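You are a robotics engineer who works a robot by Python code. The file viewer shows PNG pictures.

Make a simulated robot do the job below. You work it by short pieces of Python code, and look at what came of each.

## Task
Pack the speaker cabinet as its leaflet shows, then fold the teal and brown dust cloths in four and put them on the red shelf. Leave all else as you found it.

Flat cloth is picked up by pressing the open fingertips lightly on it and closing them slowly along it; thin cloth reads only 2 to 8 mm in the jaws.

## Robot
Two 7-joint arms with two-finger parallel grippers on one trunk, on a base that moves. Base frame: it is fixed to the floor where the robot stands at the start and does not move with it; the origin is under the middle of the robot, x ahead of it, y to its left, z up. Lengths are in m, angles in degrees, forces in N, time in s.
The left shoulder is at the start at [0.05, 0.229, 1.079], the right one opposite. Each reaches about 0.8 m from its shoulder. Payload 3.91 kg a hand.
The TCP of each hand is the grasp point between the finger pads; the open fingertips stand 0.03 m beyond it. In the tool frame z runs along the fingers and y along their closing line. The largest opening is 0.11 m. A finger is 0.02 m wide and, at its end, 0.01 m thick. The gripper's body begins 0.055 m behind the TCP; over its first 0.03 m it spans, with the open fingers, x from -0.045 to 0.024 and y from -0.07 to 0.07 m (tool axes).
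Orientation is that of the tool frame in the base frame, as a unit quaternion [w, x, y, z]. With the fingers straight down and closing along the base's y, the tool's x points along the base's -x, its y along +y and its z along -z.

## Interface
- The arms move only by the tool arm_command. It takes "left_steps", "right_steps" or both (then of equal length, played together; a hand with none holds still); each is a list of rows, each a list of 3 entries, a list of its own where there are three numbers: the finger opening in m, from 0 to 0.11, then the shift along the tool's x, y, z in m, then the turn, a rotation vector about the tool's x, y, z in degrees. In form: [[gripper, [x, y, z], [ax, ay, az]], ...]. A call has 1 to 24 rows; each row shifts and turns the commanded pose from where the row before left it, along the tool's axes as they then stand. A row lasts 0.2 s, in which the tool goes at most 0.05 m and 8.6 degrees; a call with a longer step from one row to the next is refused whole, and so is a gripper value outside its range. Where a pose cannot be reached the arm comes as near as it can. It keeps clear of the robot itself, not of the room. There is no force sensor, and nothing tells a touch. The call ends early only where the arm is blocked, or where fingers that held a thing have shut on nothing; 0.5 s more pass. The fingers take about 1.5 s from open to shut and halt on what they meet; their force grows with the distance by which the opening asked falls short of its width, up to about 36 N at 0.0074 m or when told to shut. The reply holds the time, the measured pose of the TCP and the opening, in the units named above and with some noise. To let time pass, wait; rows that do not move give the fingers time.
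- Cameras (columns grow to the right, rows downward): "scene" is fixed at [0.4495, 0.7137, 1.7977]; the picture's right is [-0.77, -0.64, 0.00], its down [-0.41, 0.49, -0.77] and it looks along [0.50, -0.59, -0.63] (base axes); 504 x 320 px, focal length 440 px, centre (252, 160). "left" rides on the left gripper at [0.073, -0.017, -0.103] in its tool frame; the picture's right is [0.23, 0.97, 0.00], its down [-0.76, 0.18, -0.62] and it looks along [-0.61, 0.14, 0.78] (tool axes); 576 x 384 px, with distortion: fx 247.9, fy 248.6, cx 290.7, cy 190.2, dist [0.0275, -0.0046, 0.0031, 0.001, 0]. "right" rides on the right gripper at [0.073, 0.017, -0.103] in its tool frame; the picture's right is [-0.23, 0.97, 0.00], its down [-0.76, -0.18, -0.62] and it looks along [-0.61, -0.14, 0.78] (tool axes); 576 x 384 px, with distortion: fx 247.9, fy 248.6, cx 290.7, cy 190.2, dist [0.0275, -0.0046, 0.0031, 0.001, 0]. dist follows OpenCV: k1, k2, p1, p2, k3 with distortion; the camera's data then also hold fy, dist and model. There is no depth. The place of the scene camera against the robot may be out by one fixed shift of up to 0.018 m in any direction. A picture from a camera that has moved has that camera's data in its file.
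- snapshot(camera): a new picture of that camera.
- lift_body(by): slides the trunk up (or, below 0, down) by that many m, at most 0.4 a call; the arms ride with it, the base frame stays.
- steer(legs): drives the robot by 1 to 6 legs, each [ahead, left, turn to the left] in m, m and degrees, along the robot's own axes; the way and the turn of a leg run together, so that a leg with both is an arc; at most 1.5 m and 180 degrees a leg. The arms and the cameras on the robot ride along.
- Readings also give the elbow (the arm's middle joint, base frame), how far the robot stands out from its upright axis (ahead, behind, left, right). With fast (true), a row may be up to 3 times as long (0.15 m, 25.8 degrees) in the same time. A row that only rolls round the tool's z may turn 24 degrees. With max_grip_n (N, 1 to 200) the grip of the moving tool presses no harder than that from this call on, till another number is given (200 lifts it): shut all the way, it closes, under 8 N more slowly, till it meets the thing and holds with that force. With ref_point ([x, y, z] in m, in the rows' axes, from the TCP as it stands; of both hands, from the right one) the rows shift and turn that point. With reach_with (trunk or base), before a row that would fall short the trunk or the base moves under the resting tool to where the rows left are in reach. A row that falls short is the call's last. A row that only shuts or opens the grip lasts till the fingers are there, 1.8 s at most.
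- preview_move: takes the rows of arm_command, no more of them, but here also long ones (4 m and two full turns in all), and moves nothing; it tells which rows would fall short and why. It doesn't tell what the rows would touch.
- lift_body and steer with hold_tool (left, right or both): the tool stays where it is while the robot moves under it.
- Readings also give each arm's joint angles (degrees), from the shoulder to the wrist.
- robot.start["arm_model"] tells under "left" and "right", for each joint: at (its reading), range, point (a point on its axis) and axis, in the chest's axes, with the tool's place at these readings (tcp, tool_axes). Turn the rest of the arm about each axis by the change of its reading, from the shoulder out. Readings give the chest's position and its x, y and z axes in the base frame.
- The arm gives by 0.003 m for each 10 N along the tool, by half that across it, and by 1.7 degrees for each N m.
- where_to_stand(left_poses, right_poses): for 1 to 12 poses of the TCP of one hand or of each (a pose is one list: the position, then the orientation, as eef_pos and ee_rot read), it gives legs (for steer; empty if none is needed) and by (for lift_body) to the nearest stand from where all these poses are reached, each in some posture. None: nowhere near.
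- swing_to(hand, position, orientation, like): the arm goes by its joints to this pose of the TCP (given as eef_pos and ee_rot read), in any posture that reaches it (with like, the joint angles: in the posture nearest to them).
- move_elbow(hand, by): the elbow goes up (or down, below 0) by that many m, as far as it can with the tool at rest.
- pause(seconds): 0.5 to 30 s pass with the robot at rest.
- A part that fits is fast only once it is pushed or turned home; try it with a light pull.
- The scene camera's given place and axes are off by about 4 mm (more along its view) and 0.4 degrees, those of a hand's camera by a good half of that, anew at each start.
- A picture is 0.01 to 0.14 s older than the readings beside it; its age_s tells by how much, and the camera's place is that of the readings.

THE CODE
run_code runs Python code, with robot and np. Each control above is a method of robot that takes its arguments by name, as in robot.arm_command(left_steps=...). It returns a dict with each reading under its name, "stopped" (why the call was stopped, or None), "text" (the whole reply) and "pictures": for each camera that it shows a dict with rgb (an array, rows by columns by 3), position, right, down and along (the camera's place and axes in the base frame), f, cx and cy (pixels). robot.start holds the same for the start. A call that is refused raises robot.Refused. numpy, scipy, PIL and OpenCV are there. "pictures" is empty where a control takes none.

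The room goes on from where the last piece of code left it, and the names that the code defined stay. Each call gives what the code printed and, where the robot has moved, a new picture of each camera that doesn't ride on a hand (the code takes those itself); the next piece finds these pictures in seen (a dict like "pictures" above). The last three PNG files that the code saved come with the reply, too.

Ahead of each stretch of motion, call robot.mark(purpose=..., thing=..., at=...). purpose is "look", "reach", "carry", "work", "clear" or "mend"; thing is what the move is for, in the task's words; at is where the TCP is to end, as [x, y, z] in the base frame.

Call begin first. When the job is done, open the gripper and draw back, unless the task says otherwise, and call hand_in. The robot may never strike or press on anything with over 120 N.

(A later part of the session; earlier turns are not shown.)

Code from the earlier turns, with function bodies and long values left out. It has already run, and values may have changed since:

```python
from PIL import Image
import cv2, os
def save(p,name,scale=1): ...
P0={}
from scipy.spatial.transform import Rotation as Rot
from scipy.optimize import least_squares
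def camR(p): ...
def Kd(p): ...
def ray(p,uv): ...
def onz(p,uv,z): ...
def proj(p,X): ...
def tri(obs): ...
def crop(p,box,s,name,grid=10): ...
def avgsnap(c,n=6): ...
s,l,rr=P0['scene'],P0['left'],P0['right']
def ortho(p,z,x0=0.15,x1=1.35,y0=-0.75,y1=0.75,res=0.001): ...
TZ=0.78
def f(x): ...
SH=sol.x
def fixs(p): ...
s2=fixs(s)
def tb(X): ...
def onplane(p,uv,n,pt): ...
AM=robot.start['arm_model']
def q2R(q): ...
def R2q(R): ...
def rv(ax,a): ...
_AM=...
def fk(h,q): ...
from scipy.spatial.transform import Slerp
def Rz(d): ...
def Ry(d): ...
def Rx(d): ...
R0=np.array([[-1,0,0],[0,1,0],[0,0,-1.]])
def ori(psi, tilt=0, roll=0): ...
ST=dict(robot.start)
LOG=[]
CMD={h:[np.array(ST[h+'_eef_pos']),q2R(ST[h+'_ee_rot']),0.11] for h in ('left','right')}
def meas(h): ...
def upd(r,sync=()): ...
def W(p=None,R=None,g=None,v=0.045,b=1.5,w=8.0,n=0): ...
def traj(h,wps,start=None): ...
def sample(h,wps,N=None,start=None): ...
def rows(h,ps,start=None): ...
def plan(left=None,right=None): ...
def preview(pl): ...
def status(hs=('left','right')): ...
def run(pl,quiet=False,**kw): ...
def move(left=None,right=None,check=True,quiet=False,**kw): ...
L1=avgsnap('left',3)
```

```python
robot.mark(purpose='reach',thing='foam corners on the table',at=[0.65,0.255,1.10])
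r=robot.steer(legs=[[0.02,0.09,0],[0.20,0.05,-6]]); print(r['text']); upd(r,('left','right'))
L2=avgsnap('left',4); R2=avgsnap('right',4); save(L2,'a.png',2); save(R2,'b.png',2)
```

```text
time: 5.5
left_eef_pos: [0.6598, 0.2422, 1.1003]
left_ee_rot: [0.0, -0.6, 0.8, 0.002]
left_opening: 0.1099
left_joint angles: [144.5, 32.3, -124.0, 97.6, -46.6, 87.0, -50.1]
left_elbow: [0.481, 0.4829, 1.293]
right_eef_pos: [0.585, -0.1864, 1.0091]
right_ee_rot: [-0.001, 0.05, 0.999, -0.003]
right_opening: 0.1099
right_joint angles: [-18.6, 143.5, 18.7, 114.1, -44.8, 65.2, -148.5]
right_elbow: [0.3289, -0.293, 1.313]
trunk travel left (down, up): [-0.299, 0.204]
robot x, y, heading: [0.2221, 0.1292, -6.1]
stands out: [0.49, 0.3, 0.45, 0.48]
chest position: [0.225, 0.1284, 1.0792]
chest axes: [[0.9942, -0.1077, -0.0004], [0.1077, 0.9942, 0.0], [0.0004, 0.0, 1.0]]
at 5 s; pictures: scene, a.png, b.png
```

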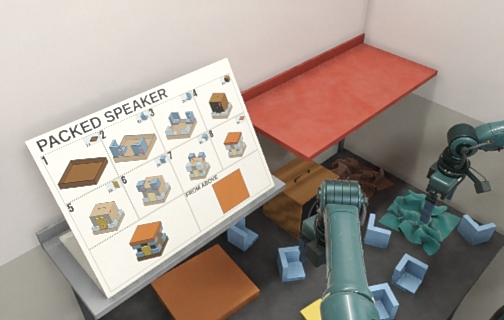

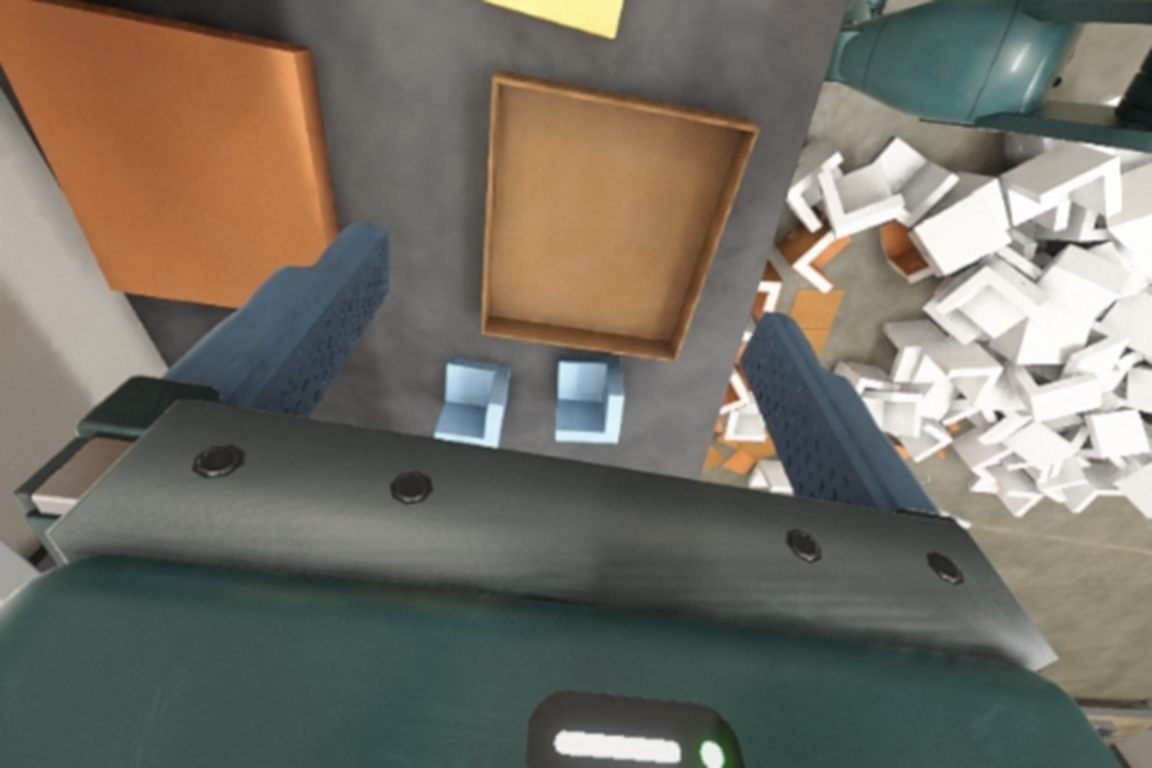

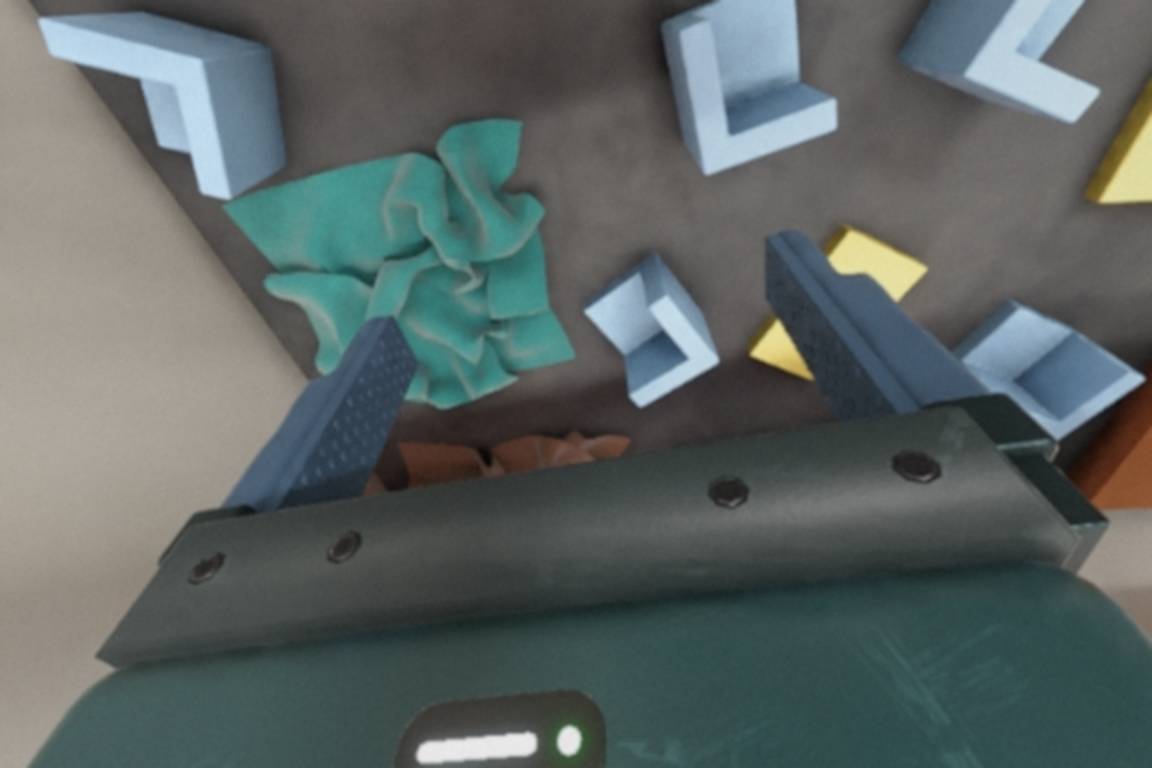

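```python
from scipy.ndimage import map_coordinates, gaussian_filter
from PIL import ImageDraw
import itertools
def snap(c,n=4):
    p=avgsnap(c,n); p['cam']=c
    if c=='scene': p['position']=p['position']+SH
    else: p['tool']=meas(c); p['open']=ST[c+'_opening']
    p['st']=dict(ST); return p
for p,c in((L2,'left'),(R2,'right')): p['cam']=c;p['tool']=meas(c);p['open']=0.11
L1['cam']='left';L1['tool']=(np.array([0.4201,0.1602,1.1001]),ori(80));L1['open']=0.11
for c in('left','right'): P0[c]['cam']=c;P0[c]['tool']=(np.array(robot.start[c+'_eef_pos']),q2R(robot.start[c+'_ee_rot']));P0[c]['open']=.11
s2['cam']='scene'
def boxedges(lo,hi):
    E=[]
    for k in range(3):
        o=[i for i in range(3) if i!=k]
        for a in(lo,hi):
            for b in(lo,hi):
                p=np.zeros(3);p[o[0]]=a[o[0]];p[o[1]]=b[o[1]];q=p.copy();p[k]=lo[k];q[k]=hi[k];E.append((p,q))
    return E
def m_box(L,Wd,H):
    lo=np.array([-L/2,-Wd/2,0]);hi=np.array([L/2,Wd/2,H]); return [(lo,hi)],np.array(boxedges(lo,hi))
def m_corner(S,t,H=None,tf=None):
    H=H or S; tf=tf or t; D=np.array([S,S,H]);T=np.array([t,t,tf])
    B=[(np.zeros(3),np.where(np.arange(3)==k,T,D)) for k in range(3)];E=[]
    for k in range(3):
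        i,j=(k+1)%3,(k+2)%3
        def V(a,b,c): v=np.zeros(3);v[k]=a;v[i]=b;v[j]=c;return v
        E+=[(V(0,0,0),V(D[k],0,0)),(V(0,D[i],0),V(0,D[i],D[j])),(V(0,0,D[j]),V(0,D[i],D[j])),(V(0,D[i],D[j]),V(T[k],D[i],D[j])),
            (V(T[k],D[i],T[j]),V(T[k],D[i],D[j])),(V(T[k],T[i],D[j]),V(T[k],D[i],D[j])),(V(T[k],T[i],T[j]),V(D[k],T[i],T[j]))]
    return B,np.array(E)
def m_tray(L,Wd,H,t,tf):
    a,b=L/2,Wd/2
    B=[(np.array([-a,-b,0]),np.array([a,b,tf])),(np.array([-a,-b,0]),np.array([-a+t,b,H])),(np.array([a-t,-b,0]),np.array([a,b,H])),(np.array([-a,-b,0]),np.array([a,-b+t,H])),(np.array([-a,b-t,0]),np.array([a,b,H]))]
    return B,np.array(boxedges([-a,-b,0],[a,b,H])+boxedges([-a+t,-b+t,tf],[a-t,b-t,H]))
def occl(o,X,pos,R,B,eps=0.0004):
    ol=R.T@(o-pos);Xl=(X-pos)@R;d=Xl-ol;d=np.where(np.abs(d)<1e-9,1e-9,d);hit=np.zeros(len(X),bool)
    for lo,hi in B:
        t1=(lo+eps-ol)/d;t2=(hi-eps-ol)/d
        tn=np.minimum(t1,t2).max(1);tf=np.maximum(t1,t2).min(1)
        hit|=(tn<tf)&(tn<1)&(tf>0)
    return hit
def gripboxes(o,m=0.0015):
    B=[(np.array([-0.045,-0.074,-0.16]),np.array([0.024+m,0.074,-0.055+m]))]
    for sg in(1,-1):
        for(z0,z1,th,wx) in((0.0,0.03,0.011,0.011),(-0.055,0.005,0.017,0.012)):
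            y=sorted([sg*(o/2-m),sg*(o/2+th+m)]);B.append((np.array([-wx-m,y[0],z0]),np.array([wx+m,y[1],z1+m])))
    return B
def visible(p,X,objs):
    o=np.array(p['position']);uv=proj(p,X);H,Wd=p['rgb'].shape[:2]
    ok=(uv[:,0]>3)&(uv[:,0]<Wd-4)&(uv[:,1]>3)&(uv[:,1]<H-4)&((X-o)@p['along']>0.02)
    for pos,R,(B,E) in objs: ok&=~occl(o,X,pos,R,B)
    if 'tool' in p: ok&=~occl(o,X,*p['tool'],gripboxes(p['open']),0)
    return ok
def esamp(objs,idx):
    out=[];tan=[]
    for (pos,R,(B,E)),(ei,tt) in zip(objs,idx):
        a=E[ei,0];b=E[ei,1];out.append((a+(b-a)*tt[:,None])@R.T+pos);tan.append((b-a)@R.T)
    return np.vstack(out),np.vstack(tan)
def eidx(objs,step):
    idx=[]
    for pos,R,(B,E) in objs:
        ei=[];tt=[]
        for i,(a,b) in enumerate(E):
            n=max(int(np.linalg.norm(b-a)/step),1);ei+=[i]*n;tt+=list((np.arange(n)+1)/(n+1))
        idx.append((np.array(ei),np.array(tt)))
    return idx
def gimg(p):
    if 'g' not in p: p['g']=gaussian_filter(p['rgb'].astype(float),(0.5,0.5,0))
    return p['g']
def fit(fn,x0,pics,radii=(6,4,2.5,2,1.5),step=0.005,others=(),prior=None,camfn=None,thr=4,verbose=True):
    x=np.array(x0,float);x0=x.copy();idx=eidx(fn(x),step)
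    cam=(lambda x,i:pics[i]) if camfn is None else camfn
    for rad in radii:
        objs=fn(x);X,Tn=esamp(objs,idx);M=[]
        for i,p0 in enumerate(pics):
            p=cam(x,i);ok=visible(p,X,list(objs)+list(others));uv=proj(p,X);t=proj(p,X+Tn*0.01)-uv;t/=np.linalg.norm(t,axis=1)[:,None]+1e-12;n=np.c_[-t[:,1],t[:,0]]
            k=np.where(ok)[0];ss=np.arange(-rad-.5,rad+.51,0.25);g=gimg(p0)
            if len(k)==0: M.append((k,np.zeros((0,2)),np.zeros((0,2)),np.zeros(0)));continue
            prof=0
            for dt in(-1,0,1):
                Q=uv[k,None]+n[k,None]*ss[None,:,None]+t[k,None]*dt
                prof=prof+np.stack([map_coordinates(g[...,c],[Q[...,1],Q[...,0]],order=1,mode='nearest') for c in range(3)],-1)/3
            G=np.linalg.norm(prof[:,4:]-prof[:,:-4],axis=2);sc=ss[2:-2]
            pk=np.zeros_like(G,bool);pk[:,1:-1]=(G[:,1:-1]>=G[:,2:])&(G[:,1:-1]>G[:,:-2])
            Sx=np.where(pk,np.sqrt(G)*np.exp(-0.5*(sc/(rad*0.8))**2),0);j=Sx.argmax(1);ar=np.arange(len(k));good=(Sx[ar,j]>0)&(G[ar,j]>thr)
            j=np.clip(j,1,len(sc)-2);den=G[ar,j-1]-2*G[ar,j]+G[ar,j+1];off=sc[j]+0.125*(G[ar,j-1]-G[ar,j+1])/np.where(np.abs(den)<1e-6,-1e-6,den)
            M.append((k[good],(uv[k]+n[k]*off[:,None])[good],n[k][good],np.minimum(G[ar,j][good]/15,1)**0.5))
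        def res(x):
            X,_=esamp(fn(x),idx);r=[((proj(cam(x,i),X[k])-m)*n).sum(1)*w for i,(k,m,n,w) in enumerate(M) if len(k)]
            r=np.concatenate(r);c=max(rad/4,0.4);r=np.sign(r)*c*np.sqrt(np.log1p((r/c)**2))
            return r if prior is None else np.r_[r,(x-x0)/np.array(prior)]
        x=least_squares(res,x,x_scale='jac',diff_step=None,max_nfev=15).x
    if verbose:
        X,_=esamp(fn(x),idx);print('  fit',[(len(k),round(float(np.median(np.abs(((proj(cam(x,i),X[k])-m)*n).sum(1)))),2)) for i,(k,m,n,w) in enumerate(M) if len(k)])
    return x
def overlay(p,objs,name,box=None,s=None,others=(),grid=0):
    X,_=esamp(objs,eidx(objs,0.0025));uv=proj(p,X);ok=visible(p,X,list(objs)+list(others));H,Wd=p['rgb'].shape[:2]
    if box is None:
        u=uv[ok] if ok.any() else np.array([[0,0],[Wd,H]]);box=(max(int(u[:,0].min())-25,0),max(int(u[:,1].min())-25,0),min(int(u[:,0].max())+25,Wd),min(int(u[:,1].max())+25,H))
    s=s or max(1,min(8,int(min(1200/(box[2]-box[0]),900/(box[3]-box[1])))))
    im=crop(p,box,s,name,grid);d=ImageDraw.Draw(im)
    for u,v in uv[ok]:
        a=(u-box[0]+.5)*s;b=(v-box[1]+.5)*s;d.ellipse([a-1,b-1,a+1,b+1],fill=(255,0,0))
    im.save(name);return im
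ortho(L2,TZ,0.4,1.15,0.1,0.75,0.0007).save('a.png'); ortho(R2,TZ,0.4,1.0,-0.5,0.25,0.0007).save('b.png')
crop(L2,(200,20,400,240),5,'c.png')
```

```text
at 5 s; pictures: a.png, b.png, c.png
```

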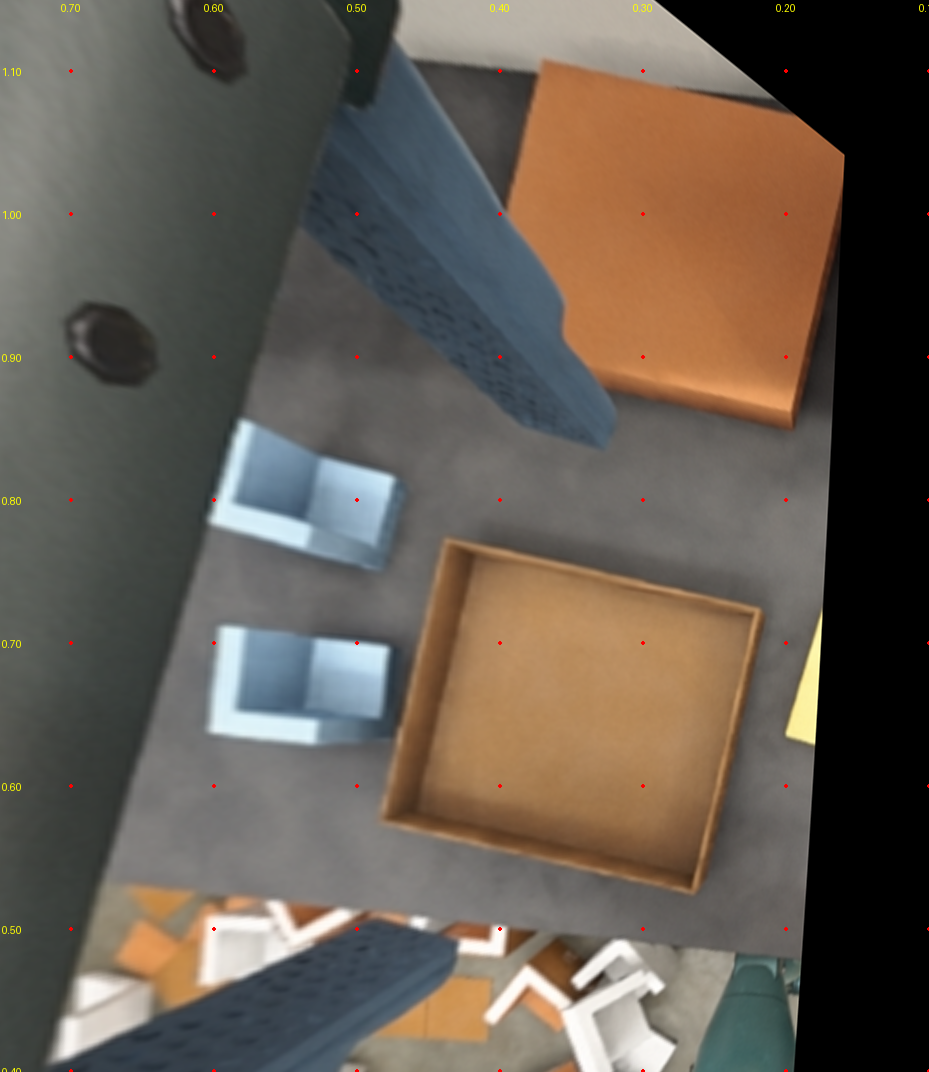

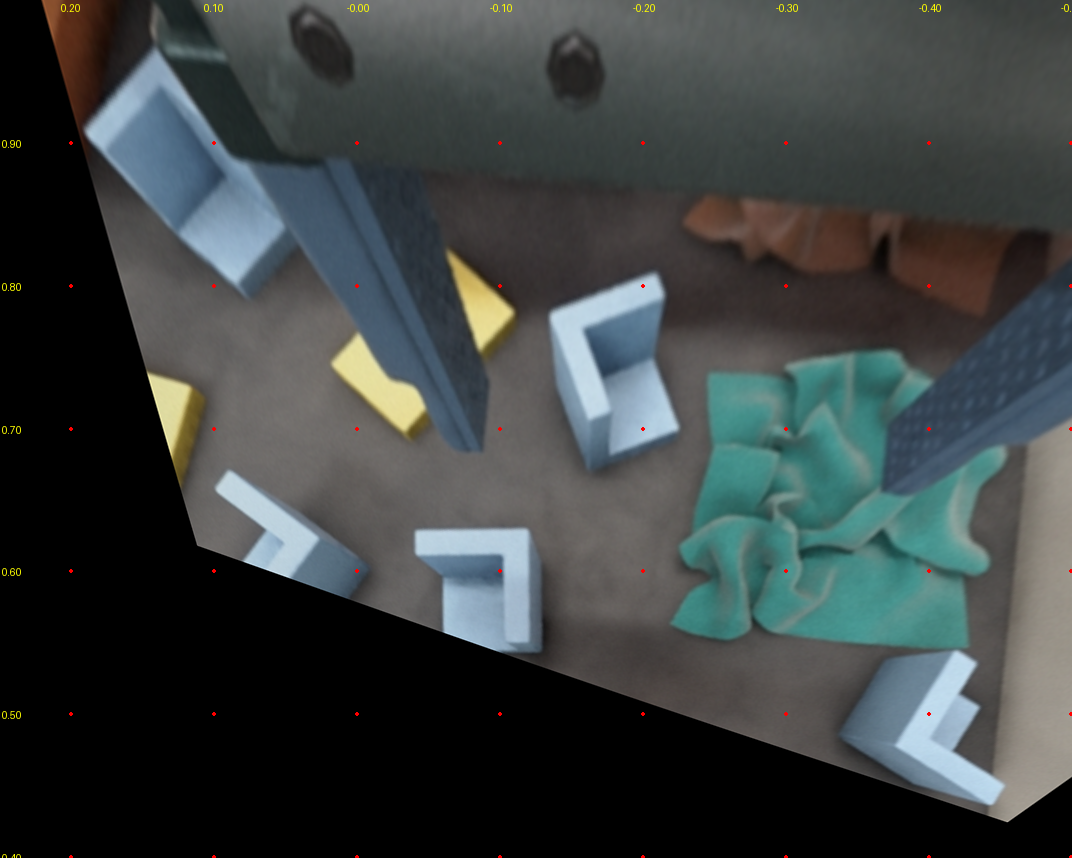

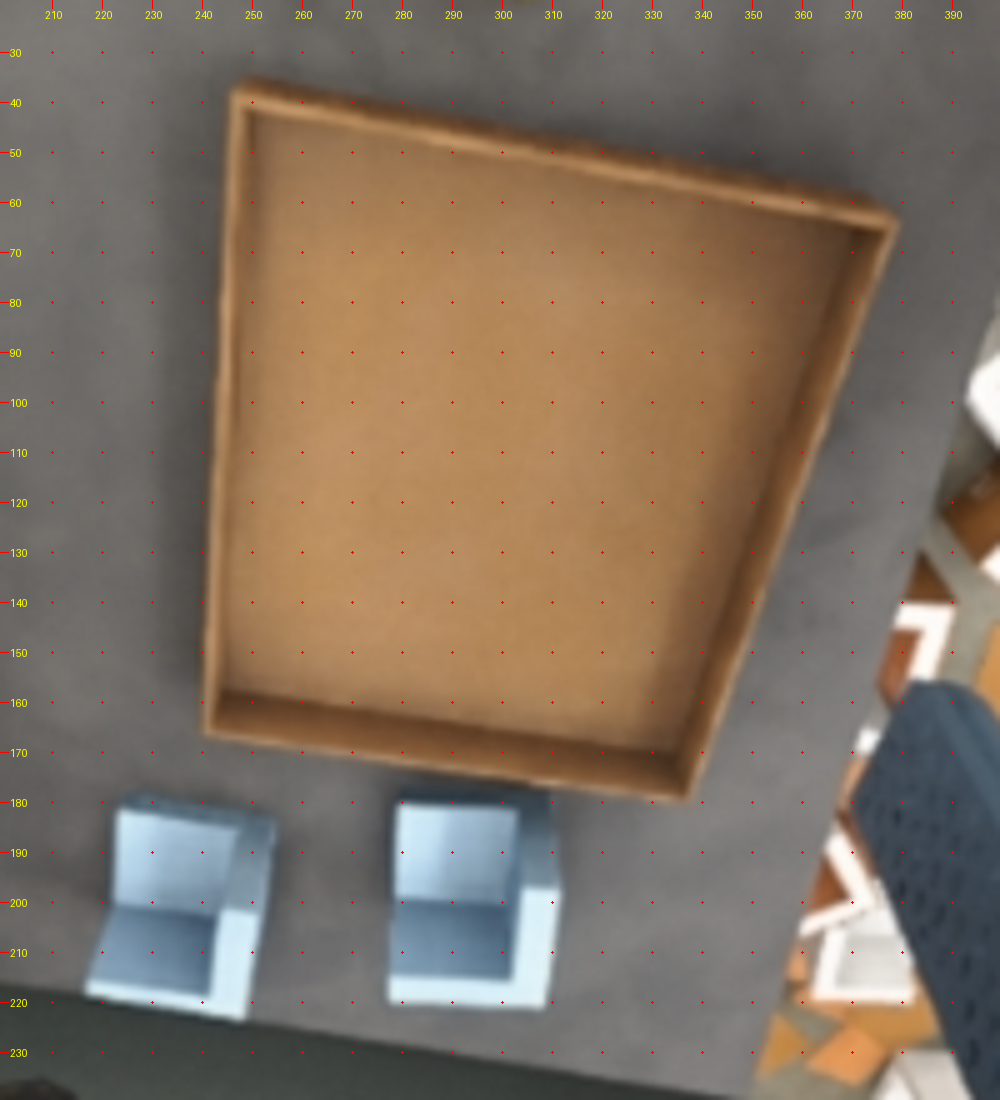

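```python
def cobj(x,y,phi,z=TZ,S=0.064,t=0.014,H=None,tf=None): return (np.array([x,y,z]),Rz(phi),m_corner(S,t,H,tf))
C={1:[0.597,-0.0105,52.6],2:[0.607,-0.129,90],3:[0.733,-0.14,-158],4:[0.485,-0.337,-124],5:[0.883,0.08,136],6:[1.03,0.10,180],7:[0.635,0.54,-93],8:[0.768,0.545,-105]}
for k,ps in [(1,[l]),(1,[rr]),(1,[R2]),(2,[R2]),(2,[l]),(3,[R2]),(4,[rr]),(4,[R2]),(5,[R2]),(7,[L2]),(8,[L2])]+[(k,[s2]) for k in (1,2,3,4,5,6)]:
    x=fit(lambda x:[cobj(*x)],C[k],ps,step=0.004); print(k,ps[0]['cam'],x.round(4))
    if ps[0] is not s2 or k==6: C[k]=list(x)
overlay(R2,[cobj(*C[k]) for k in (1,2,3,4,5)],'a.png',(0,0,576,230),2)
overlay(s2,[cobj(*C[k]) for k in (1,2,3,4,5,6)],'b.png',(210,200,504,320),5)
# sizes
for k,ps in [(2,[R2,l]),(3,[R2]),(4,[rr,R2]),(7,[L2]),(1,[l,rr,R2])]:
    x=fit(lambda x:[cobj(x[0],x[1],x[2],TZ,*x[3:])],C[k]+[.064,.014,.064,.014],ps,step=0.004); print(k,x.round(4))
TR=[0.645,0.34,-12,0.185,0.205,0.03,0.003,0.003]
def tobj(x): return (np.array([x[0],x[1],TZ]),Rz(x[2]),m_tray(*x[3:8]))
for ps in([L2],[L1],[l],[L2,L1,l]):
    x=fit(lambda x:[tobj(x)],TR,ps,prior=[1,1,100,1,1,1,.001,.001]); print(x.round(4))
TR=x; overlay(L2,[tobj(TR),cobj(*C[7]),cobj(*C[8])],'c.png')
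```

```text
fit [(183, 0.23)]
1 left [ 5.96000e-01 -1.04000e-02  5.27861e+01]
  fit [(82, 0.35)]
1 right [ 6.02000e-01 -6.60000e-03  5.23001e+01]
  fit [(94, 0.3)]
1 right [ 6.02800e-01 -9.90000e-03  5.27441e+01]
  fit [(144, 0.22)]
2 right [ 0.6078 -0.1279 90.5649]
  fit [(60, 0.18)]
2 left [ 0.601  -0.1253 91.1938]
  fit [(179, 0.29)]
3 right [ 7.293000e-01 -1.397000e-01 -1.593865e+02]
  fit [(142, 0.32)]
4 right [   0.4848   -0.3344 -121.8104]
  fit [(150, 0.29)]
4 right [   0.485    -0.3356 -121.8422]
  fit [(53, 0.52)]
5 right [8.805000e-01 8.160000e-02 1.378863e+02]
  fit [(149, 0.28)]
7 left [  0.6401   0.5377 -95.5794]
  fit [(123, 0.28)]
8 left [   0.7664    0.5432 -105.3557]
  fit [(153, 0.22)]
1 scene [ 5.95900e-01 -1.01000e-02  5.22932e+01]
  fit [(208, 0.26)]
2 scene [ 0.6014 -0.1253 91.7058]
  fit [(159, 0.17)]
3 scene [ 7.202000e-01 -1.382000e-01 -1.604742e+02]
  fit [(147, 0.31)]
4 scene [   0.4775   -0.3275 -120.5939]
  fit [(176, 0.22)]
5 scene [8.695000e-01 7.670000e-02 1.385227e+02]
  fit [(162, 0.24)]
6 scene [1.028800e+00 1.055000e-01 1.806253e+02]
  fit [(78, 0.34), (61, 0.26)]
2 [ 6.02400e-01 -1.27400e-01  9.08694e+01  6.44000e-02  1.43000e-02
  6.13000e-02  1.15000e-02]
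  fit [(181, 0.18)]
3 [ 7.395000e-01 -1.383000e-01 -1.596143e+02  6.780000e-02  1.510000e-02
  5.220000e-02  2.000000e-04]
  fit [(142, 0.31), (150, 0.23)]
4 [ 4.850000e-01 -3.351000e-01 -1.217358e+02  6.390000e-02  1.410000e-02
  6.380000e-02  1.520000e-02]
  fit [(181, 0.2)]
7 [ 6.39700e-01  5.51600e-01 -9.65377e+01  6.68000e-02  1.57000e-02
  5.17000e-02  8.00000e-04]
  fit [(144, 0.42), (78, 0.23), (71, 0.18)]
1 [ 5.99900e-01 -1.39000e-02  5.24294e+01  6.65000e-02  1.45000e-02
  6.72000e-02  6.70000e-03]
  fit [(65, 0.18)]
[ 4.56800e-01  4.64200e-01 -1.27323e+01  3.22200e-01  1.05400e-01
 -7.72800e-01  3.00000e-03  3.00000e-03]
  fit [(299, 0.21)]
[ 6.47700e-01  3.33300e-01 -1.28697e+01  1.84200e-01  2.07400e-01
  3.46000e-02  3.00000e-04  1.80000e-03]
  fit [(59, 0.24)]
[ 4.68100e-01  1.24700e-01 -1.05723e+01 -9.82000e-02 -2.98100e-01
  2.60000e-03  2.90000e-03  3.00000e-03]
  fit [(315, 0.25), (213, 0.42), (105, 0.87)]
[ 6.51400e-01  3.41500e-01 -1.26008e+01  1.92500e-01  2.09700e-01
  2.01000e-02  2.00000e-04  3.00000e-03]
at 5 s; pictures: a.png, b.png, c.png
```

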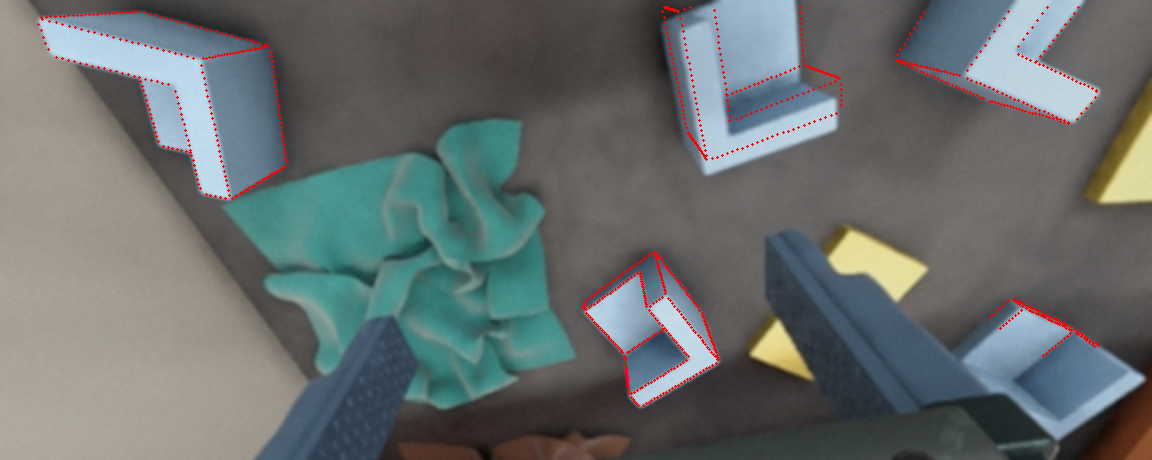

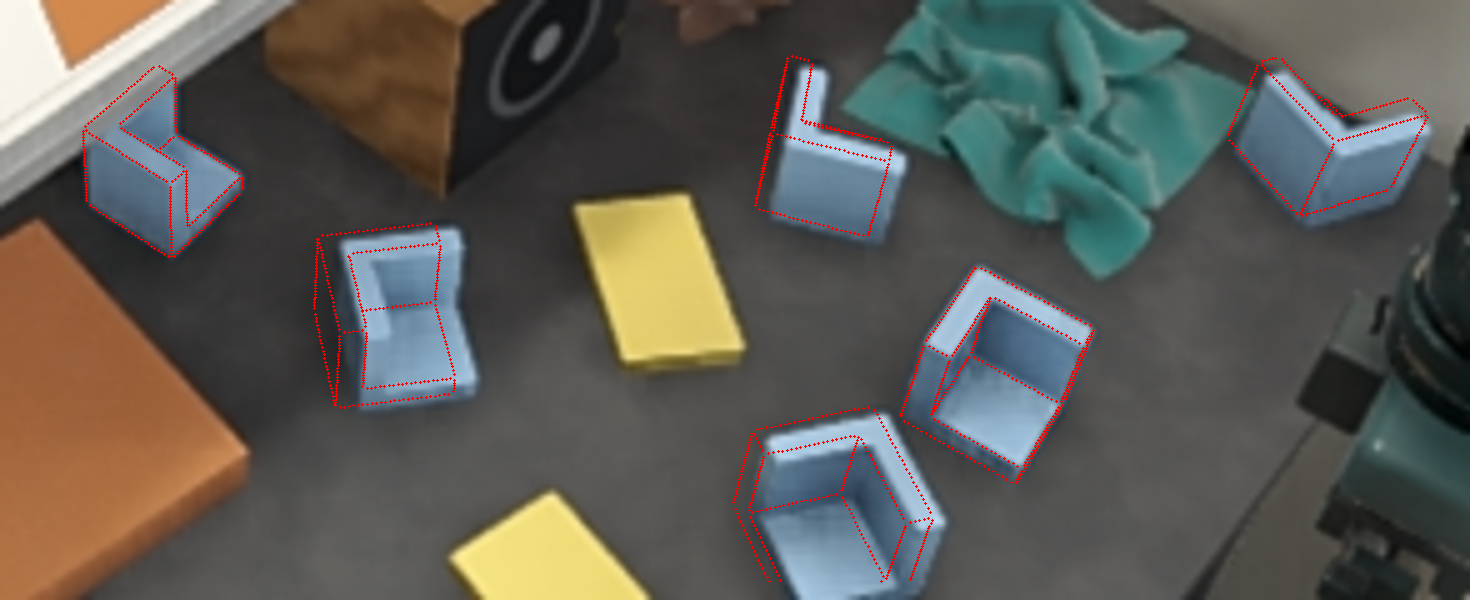

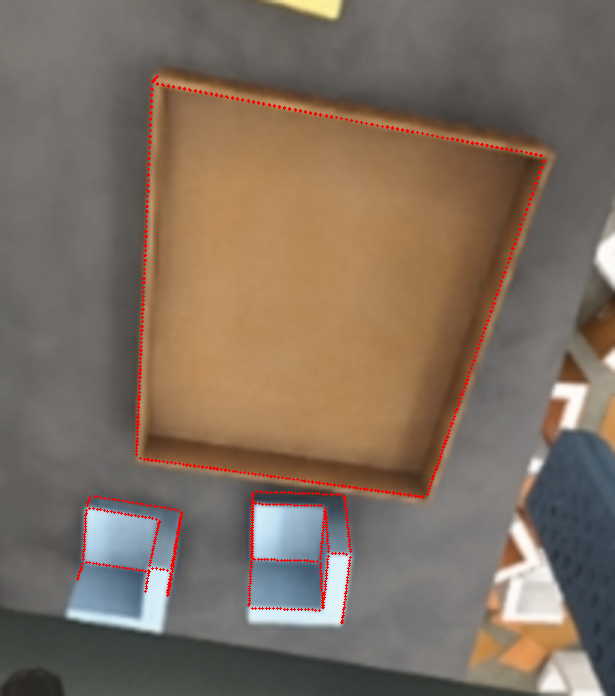

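```python
def toolcam(p):
    t,R=p['tool'];q=dict(p);q['position']=R.T@(p['position']-t)
    for k in('right','down','along'): q[k]=R.T@p[k]
    return q
for nm,p in(('a',L2),('b',R2)):
    q=toolcam(p);print({k:q[k].round(4) for k in('position','right','down','along')})
    pts=np.array([[sx*0.01,sy*0.055,0.03] for sy in(-1,1) for sx in(1,-1)]);uv=proj(q,pts);print(uv.round(1))
    ims=[]
    for j in(0,2):
        c=uv[j:j+2].mean(0).astype(int);box=(c[0]-45,c[1]-35,c[0]+45,c[1]+75);im=crop(p,box,8,'t.png');d=ImageDraw.Draw(im)
        for z in np.arange(0.03,-0.05,-0.005):
            for u,v in proj(q,pts[j:j+2]*[1,1,0]+[0,0,z]):
                a=(u-box[0]+.5)*8;b=(v-box[1]+.5)*8;d.ellipse([a-2,b-2,a+2,b+2],fill=(0,255,0))
        ims.append(np.array(im))
    Image.fromarray(np.hstack(ims)).save(nm+'.png')
os.remove('t.png')
```

```text
{'position': array([ 0.073 , -0.0175, -0.1023]), 'right': array([0.2258, 0.9741, 0.0012]), 'down': array([-0.7609,  0.1769, -0.6243]), 'along': array([-0.6084,  0.1401,  0.7812])}
[[198.5 114.8]
 [198.6 146.6]
 [383.4 154.4]
 [369.6 180.2]]
{'position': array([ 0.0726,  0.0167, -0.103 ]), 'right': array([-0.2262,  0.9742, -0.002 ]), 'down': array([-0.7618, -0.1782, -0.6228]), 'along': array([-0.607 , -0.1393,  0.7823])}
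[[199.2 153.6]
 [212.9 179.4]
 [384.  113.6]
 [383.9 145.5]]
at 5 s; pictures: a.png, b.png
```

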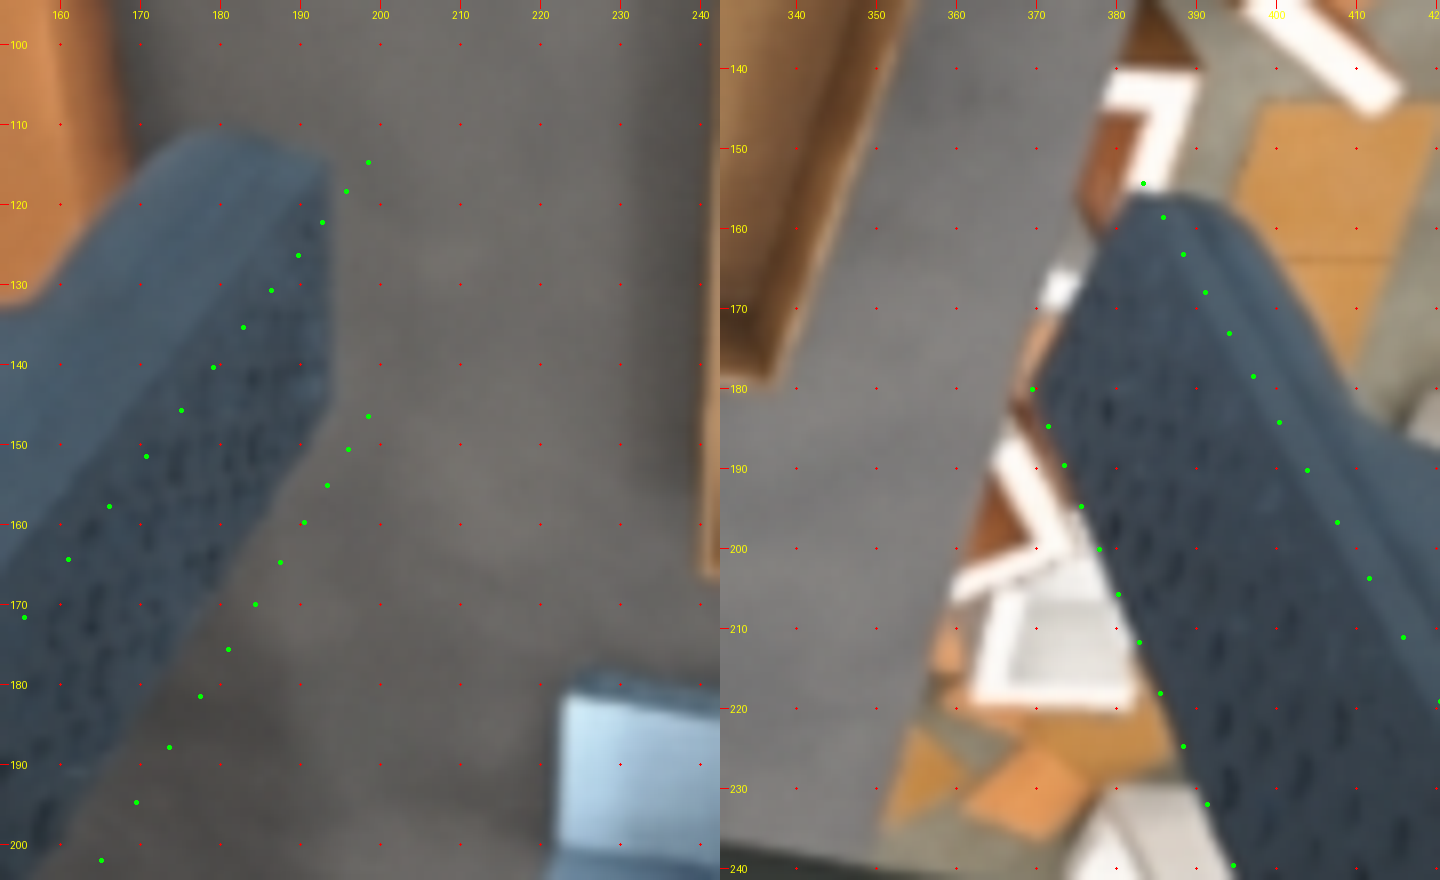

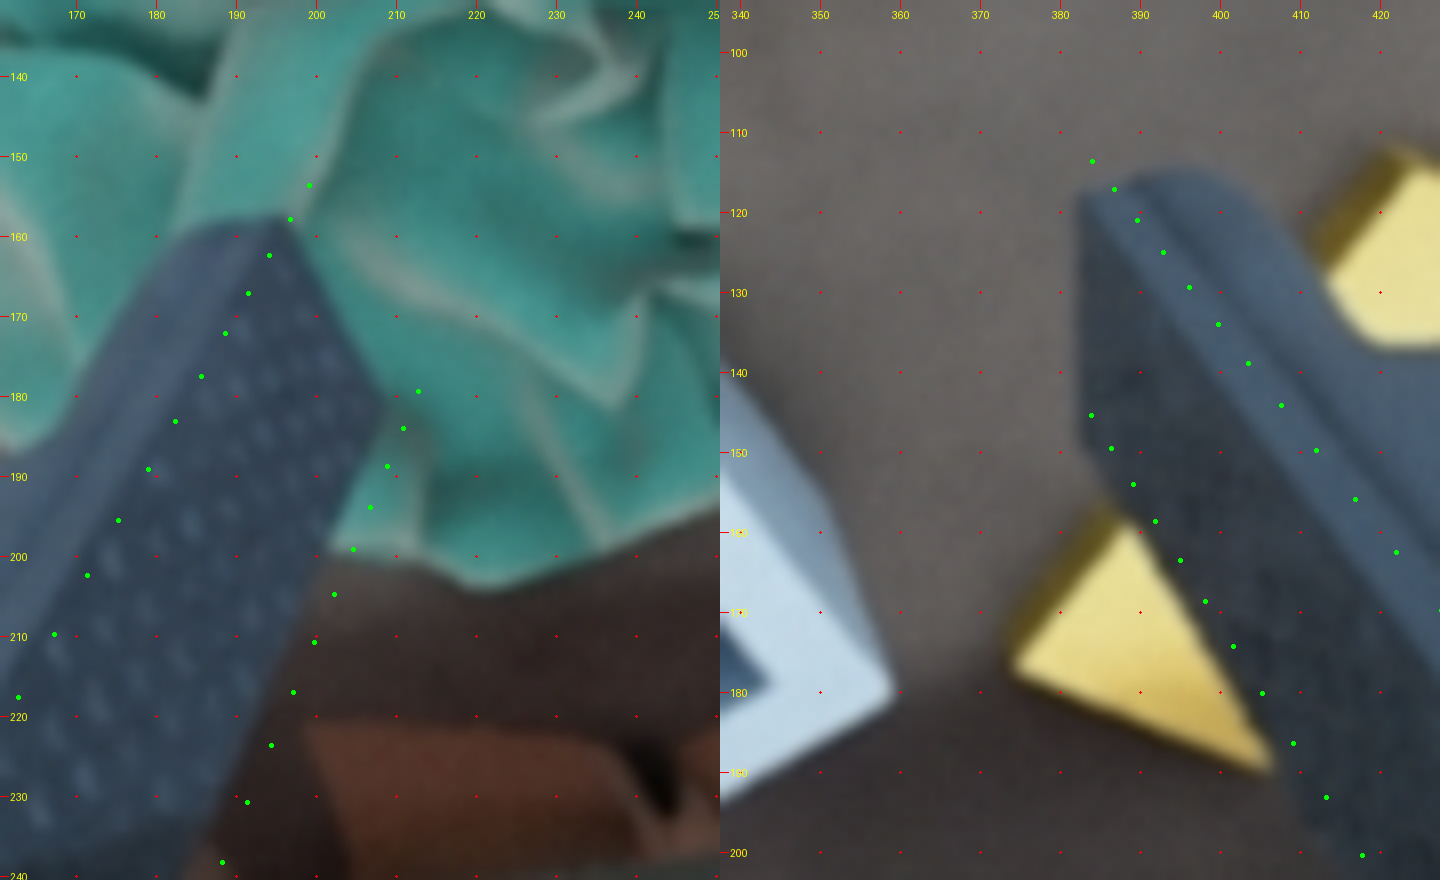

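```python
NOM={'left':toolcam(L2),'right':toolcam(R2)}
for h,ps in(('left',[l,L1,L2]),('right',[rr,R2])):
    # nominal mount: mean
    qs=[toolcam(p) for p in ps if p is not L1]
    NOM[h]=dict(position=np.array([0.073,-0.017 if h=='left' else 0.017,-0.103]),R=Rot.from_matrix(np.array([camR(q) for q in qs])).mean().as_matrix())
    print(h,[q['position'].round(4) for q in qs],NOM[h]['R'].round(4))
def mountcam(p,h,x):
    q={k:v for k,v in p.items() if k!='tool'};q['position']=NOM[h]['position']+x[:3];R=NOM[h]['R']@Rot.from_rotvec(np.radians(x[3:6])).as_matrix().T
    q['right'],q['down'],q['along']=R;return q
def padobj(o,zt=0.03,wx=0.01):
    E=[]
    for sy in(-1,1):
        E+=[([-wx,sy*o/2,zt],[wx,sy*o/2,zt])]*2+[([-wx,sy*o/2,zt],[-wx,sy*o/2,-0.015]),([wx,sy*o/2,zt],[wx,sy*o/2,-0.02])]
    return (np.zeros(3),np.eye(3),([],np.array(E,float)))
MC={}
obs={'left':[(193.6,114.5),(193.9,145.3),(381.8,155.3),(368.5,180)],'right':[(196,157),(209.2,181.7),(382,117.5),(382.3,148.7)]}
pts=np.array([[sx*0.01,sy*0.055,0.03] for sy in(-1,1) for sx in(1,-1)])
pr=np.array([.0015]*3+[.15]*3)
for h,ps in(('left',[l,L1,L2]),('right',[rr,R2])):
    x=least_squares(lambda x:np.r_[((proj(mountcam(ps[0],h,x),pts)-obs[h])/0.5).ravel(),x/pr],np.zeros(6),x_scale=pr).x
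    print(h,x.round(4),(proj(mountcam(ps[0],h,x),pts)-obs[h]).round(1).ravel())
    for p in ps: gimg(p)
    qs=[mountcam(p,h,x) for p in ps]
    x2=fit(lambda x:[padobj(0.11)],x,qs,radii=(2,1.5,1.5),step=0.003,prior=pr*2,camfn=lambda x,i:mountcam(ps[i],h,x)); print(x2.round(4))
    MC[h]=x2
    overlay(mountcam(ps[-1],h,x2),[padobj(0.11)],'a.png' if h=='left' else 'b.png')
```

```text
left [array([ 0.0723, -0.0173, -0.1023]), array([ 0.073 , -0.0175, -0.1023])] [[ 0.226   0.9741 -0.    ]
 [-0.7616  0.1767 -0.6236]
 [-0.6074  0.1409  0.7818]]
right [array([ 0.0727,  0.0168, -0.1029]), array([ 0.0726,  0.0167, -0.103 ])] [[-0.2263  0.974  -0.0023]
 [-0.7616 -0.1784 -0.6231]
 [-0.6073 -0.1393  0.7822]]
left [-0.0009  0.0013  0.0025  0.0237 -0.0222 -0.0764] [ 0.2 -0.6  0.3  0.9  0.1 -0.9 -0.5  0.6]
  fit [(73, 0.31), (81, 0.36), (83, 0.4)]
[-0.001   0.0012  0.0029  0.0196 -0.1671 -0.0996]
right [ 1.000e-04  1.300e-03  2.200e-03  1.300e-02  1.670e-02 -1.265e-01] [-0.1 -0.4  0.6  0.7 -0.  -0.5 -0.3  0.1]
  fit [(73, 0.23), (86, 0.31)]
[-0.0003  0.0016  0.0027  0.213  -0.0224 -0.207 ]
at 5 s; pictures: a.png, b.png
```

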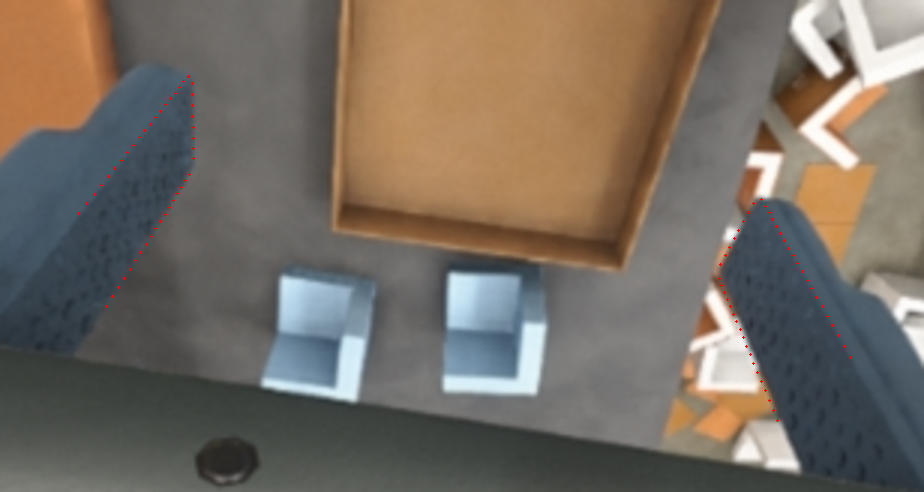

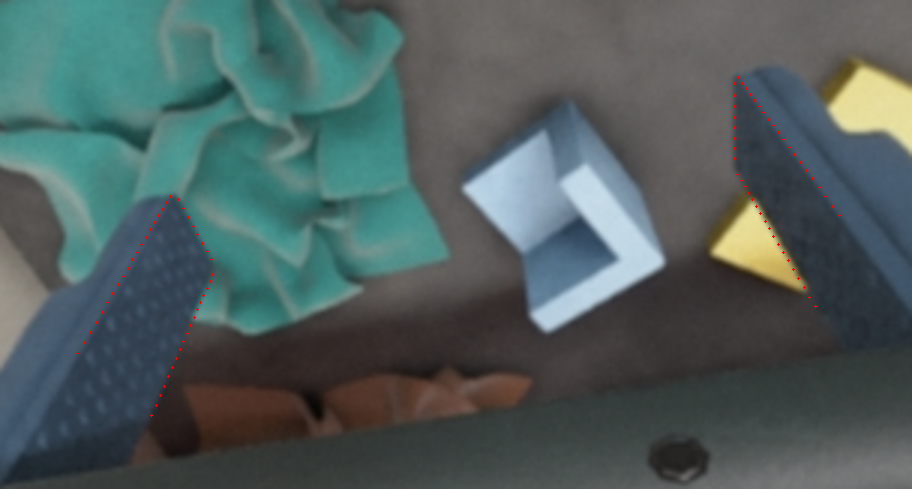

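```python
def corr(p):
    h=p['cam'];q=dict(p);t,R=p['tool'];x=MC[h]
    q['position']=p['position']+R@x[:3];Rw=camR(p)@R@Rot.from_rotvec(np.radians(x[3:6])).as_matrix().T@R.T
    q['right'],q['down'],q['along']=Rw;return q
def gripboxes(o,m=0.001):
    B=[(np.array([-0.045,-0.074,-0.2]),np.array([0.021,0.074,-0.058]))]
    for sg in(1,-1):
        for(z0,z1,th,wx) in((0.0,0.03,0.010,0.01),(-0.06,0.008,0.016,0.0115)):
            y=sorted([sg*(o/2-m),sg*(o/2+th+m)]);B.append((np.array([-wx-m,y[0],z0]),np.array([wx+m,y[1],z1+m])))
    return B
l,L1,L2,rr,R2=[corr(p) for p in (l,L1,L2,rr,R2)]
for k,ps in [(1,[l]),(1,[rr]),(1,[R2]),(2,[R2]),(2,[l]),(3,[R2]),(4,[rr]),(4,[R2]),(5,[R2]),(7,[L2]),(8,[L2])]:
    x=fit(lambda x:[cobj(*x)],C[k]+[TZ],ps,radii=(8,6,4,2.5,2,1.5),step=0.004,prior=[1,1,100,.05]); print(k,ps[0]['cam'],x.round(4))
X=np.stack(np.meshgrid(np.arange(0.4,1.2,0.004),np.arange(-0.3,0.9,0.004),[TZ]),-1).reshape(-1,3)
im=L2['rgb'].copy();uv=proj(L2,X[visible(L2,X,[])]).round().astype(int);im[uv[:,1],uv[:,0],0]=255;Image.fromarray(im).resize((1152,768)).save('a.png')
```

```text
fit [(184, 0.13)]
1 left [ 6.01900e-01 -1.00000e-02  5.28071e+01  7.72300e-01]
  fit [(137, 0.3)]
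1 right [ 5.99500e-01 -8.00000e-03  5.26886e+01  7.78200e-01]
  fit [(92, 0.32)]
1 right [ 6.01700e-01 -1.07000e-02  5.30161e+01  7.79300e-01]
  fit [(143, 0.25)]
2 right [ 0.6082 -0.127  90.7177  0.7768]
  fit [(62, 0.2)]
2 left [ 0.6091 -0.1294 91.5983  0.7679]
  fit [(179, 0.2)]
3 right [ 7.280000e-01 -1.385000e-01 -1.592192e+02  7.804000e-01]
  fit [(142, 0.26)]
4 right [   0.484    -0.3323 -121.6999    0.7805]
  fit [(150, 0.33)]
4 right [   0.486    -0.3356 -121.6687    0.7774]
  fit [(101, 0.35)]
5 right [8.811000e-01 8.490000e-02 1.385053e+02 7.752000e-01]
  fit [(168, 0.23)]
7 left [  0.6387   0.5394 -95.1432   0.7784]
  fit [(177, 0.27)]
8 left [   0.7653    0.5453 -105.3125    0.7781]
at 5 s; pictures: a.png
```

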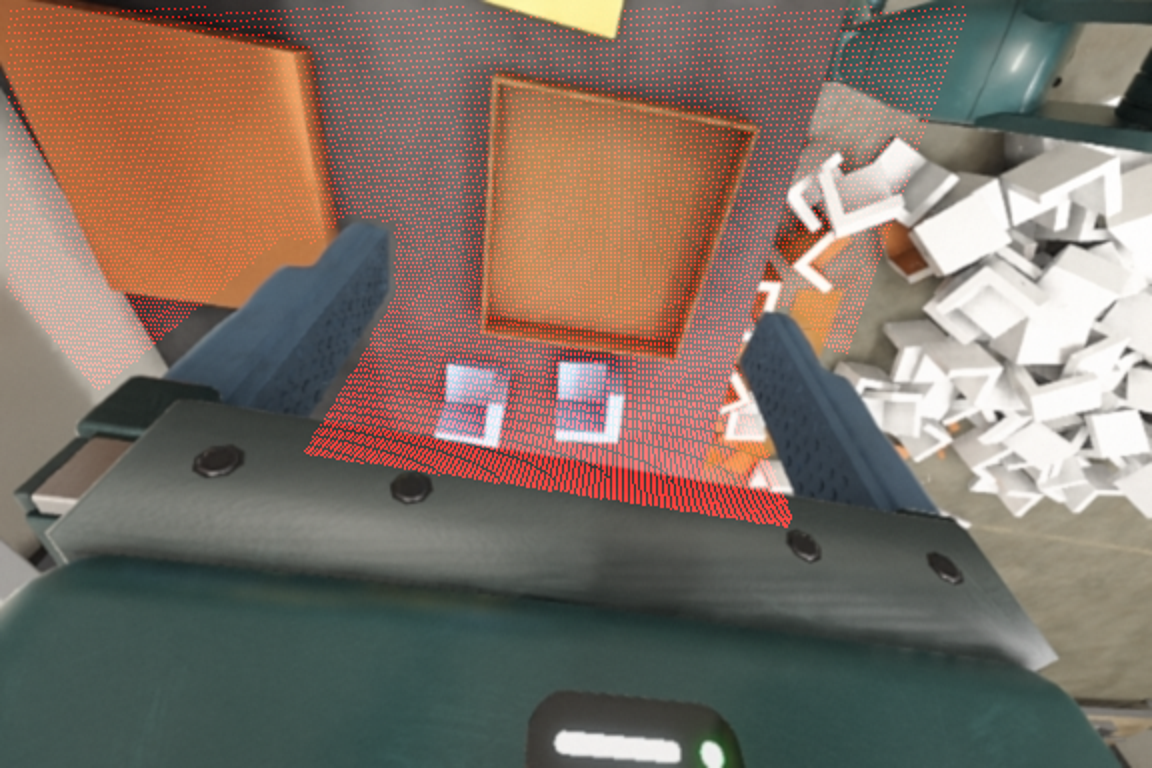

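```python
TZ=0.778
def cobj(x,y,phi,z=None,S=0.064,t=0.014): return (np.array([x,y,TZ if z is None else z]),Rz(phi),m_corner(S,t))
_vis=visible
def visible(p,X,objs):
    ok=_vis(p,X,objs)
    if 'tool' in p:
        uv=proj(p,X)
        ok&=uv[:,1]<((200+(uv[:,0]-88)*59/390) if p['cam']=='left' else (256-(uv[:,0]-126)*53/354))-2
    return ok
for k,ps in [(1,[rr,R2]),(2,[R2]),(3,[R2]),(4,[rr,R2]),(5,[R2]),(7,[L2]),(8,[L2])]:
    C[k]=list(fit(lambda x:[cobj(*x)],C[k][:3],ps,radii=(6,4,2.5,2,1.5),step=0.004,verbose=False)); print(k,np.round(C[k],4))
def bobj(x): return (np.array([x[0],x[1],TZ]),Rz(x[2]),m_box(*x[3:6]))
LID=fit(lambda x:[bobj(x)],[0.965,0.275,-12,0.195,0.215,0.03],[L2,L1],radii=(10,8,6,4,2.5,2,1.5),prior=[.05,.05,10,.05,.05,.02]);print('lid',LID.round(4))
PB=fit(lambda x:[bobj(x)],[0.672,0.148,-15,0.105,0.066,0.012],[l,L1],prior=[.05,.05,10,.05,.05,.02]);print('padB',PB.round(4))
PA=fit(lambda x:[bobj(list(x)+list(PB[3:]))],[0.752,-0.05,-45],[R2],radii=(10,8,6,4,2.5,2,1.5));PA=np.r_[PA,PB[3:]];print('padA',PA.round(4))
def scam(p,x):
    q=dict(p);q['position']=np.array(robot.start['pictures']['scene']['position'])+x[:3];R=camR(robot.start['pictures']['scene'])@Rot.from_rotvec(np.radians(x[3:6])).as_matrix().T
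    q['right'],q['down'],q['along']=R;q['cam']='scene';return q
gimg(s)
known=[cobj(*C[k]) for k in(1,2,3,4,5)]+[bobj(PA),bobj(PB)]
SC=fit(lambda x:known,np.r_[SH,0,0,0],[s2],radii=(6,5,4,3,2,1.5),camfn=lambda x,i:scam(s,x),prior=[.02]*3+[.4]*3);print(SC.round(4))
s3=scam(s,SC)
overlay(s3,known+[bobj(LID)],'a.png',(140,190,504,320),4)
overlay(L2,[bobj(LID)],'b.png')
crop(s3,(255,145,400,245),9,'c.png')
```

```text
1 [ 6.02000e-01 -9.90000e-03  5.28243e+01]
2 [ 0.6017 -0.1272 90.9389]
3 [ 7.294000e-01 -1.385000e-01 -1.591814e+02]
4 [   0.486    -0.3344 -121.4194]
5 [8.785000e-01 8.240000e-02 1.383355e+02]
7 [  0.6388   0.5398 -95.2495]
8 [   0.7654    0.5454 -105.3796]
  fit [(157, 0.2), (89, 0.24)]
lid [  0.969    0.281  -12.6407   0.1938   0.2142   0.02  ]
  fit [(106, 0.38), (74, 0.18)]
padB [ 6.74500e-01  1.53200e-01 -1.65931e+01  1.08100e-01  6.65000e-02
  1.18000e-02]
  fit [(54, 0.33)]
padA [ 7.53300e-01 -4.97000e-02 -4.22015e+01  1.08100e-01  6.65000e-02
  1.18000e-02]
  fit [(726, 0.25)]
[-1.210e-02  1.000e-04 -9.200e-03  1.208e-01  3.593e-01  5.988e-01]
at 5 s; pictures: a.png, b.png, c.png
```

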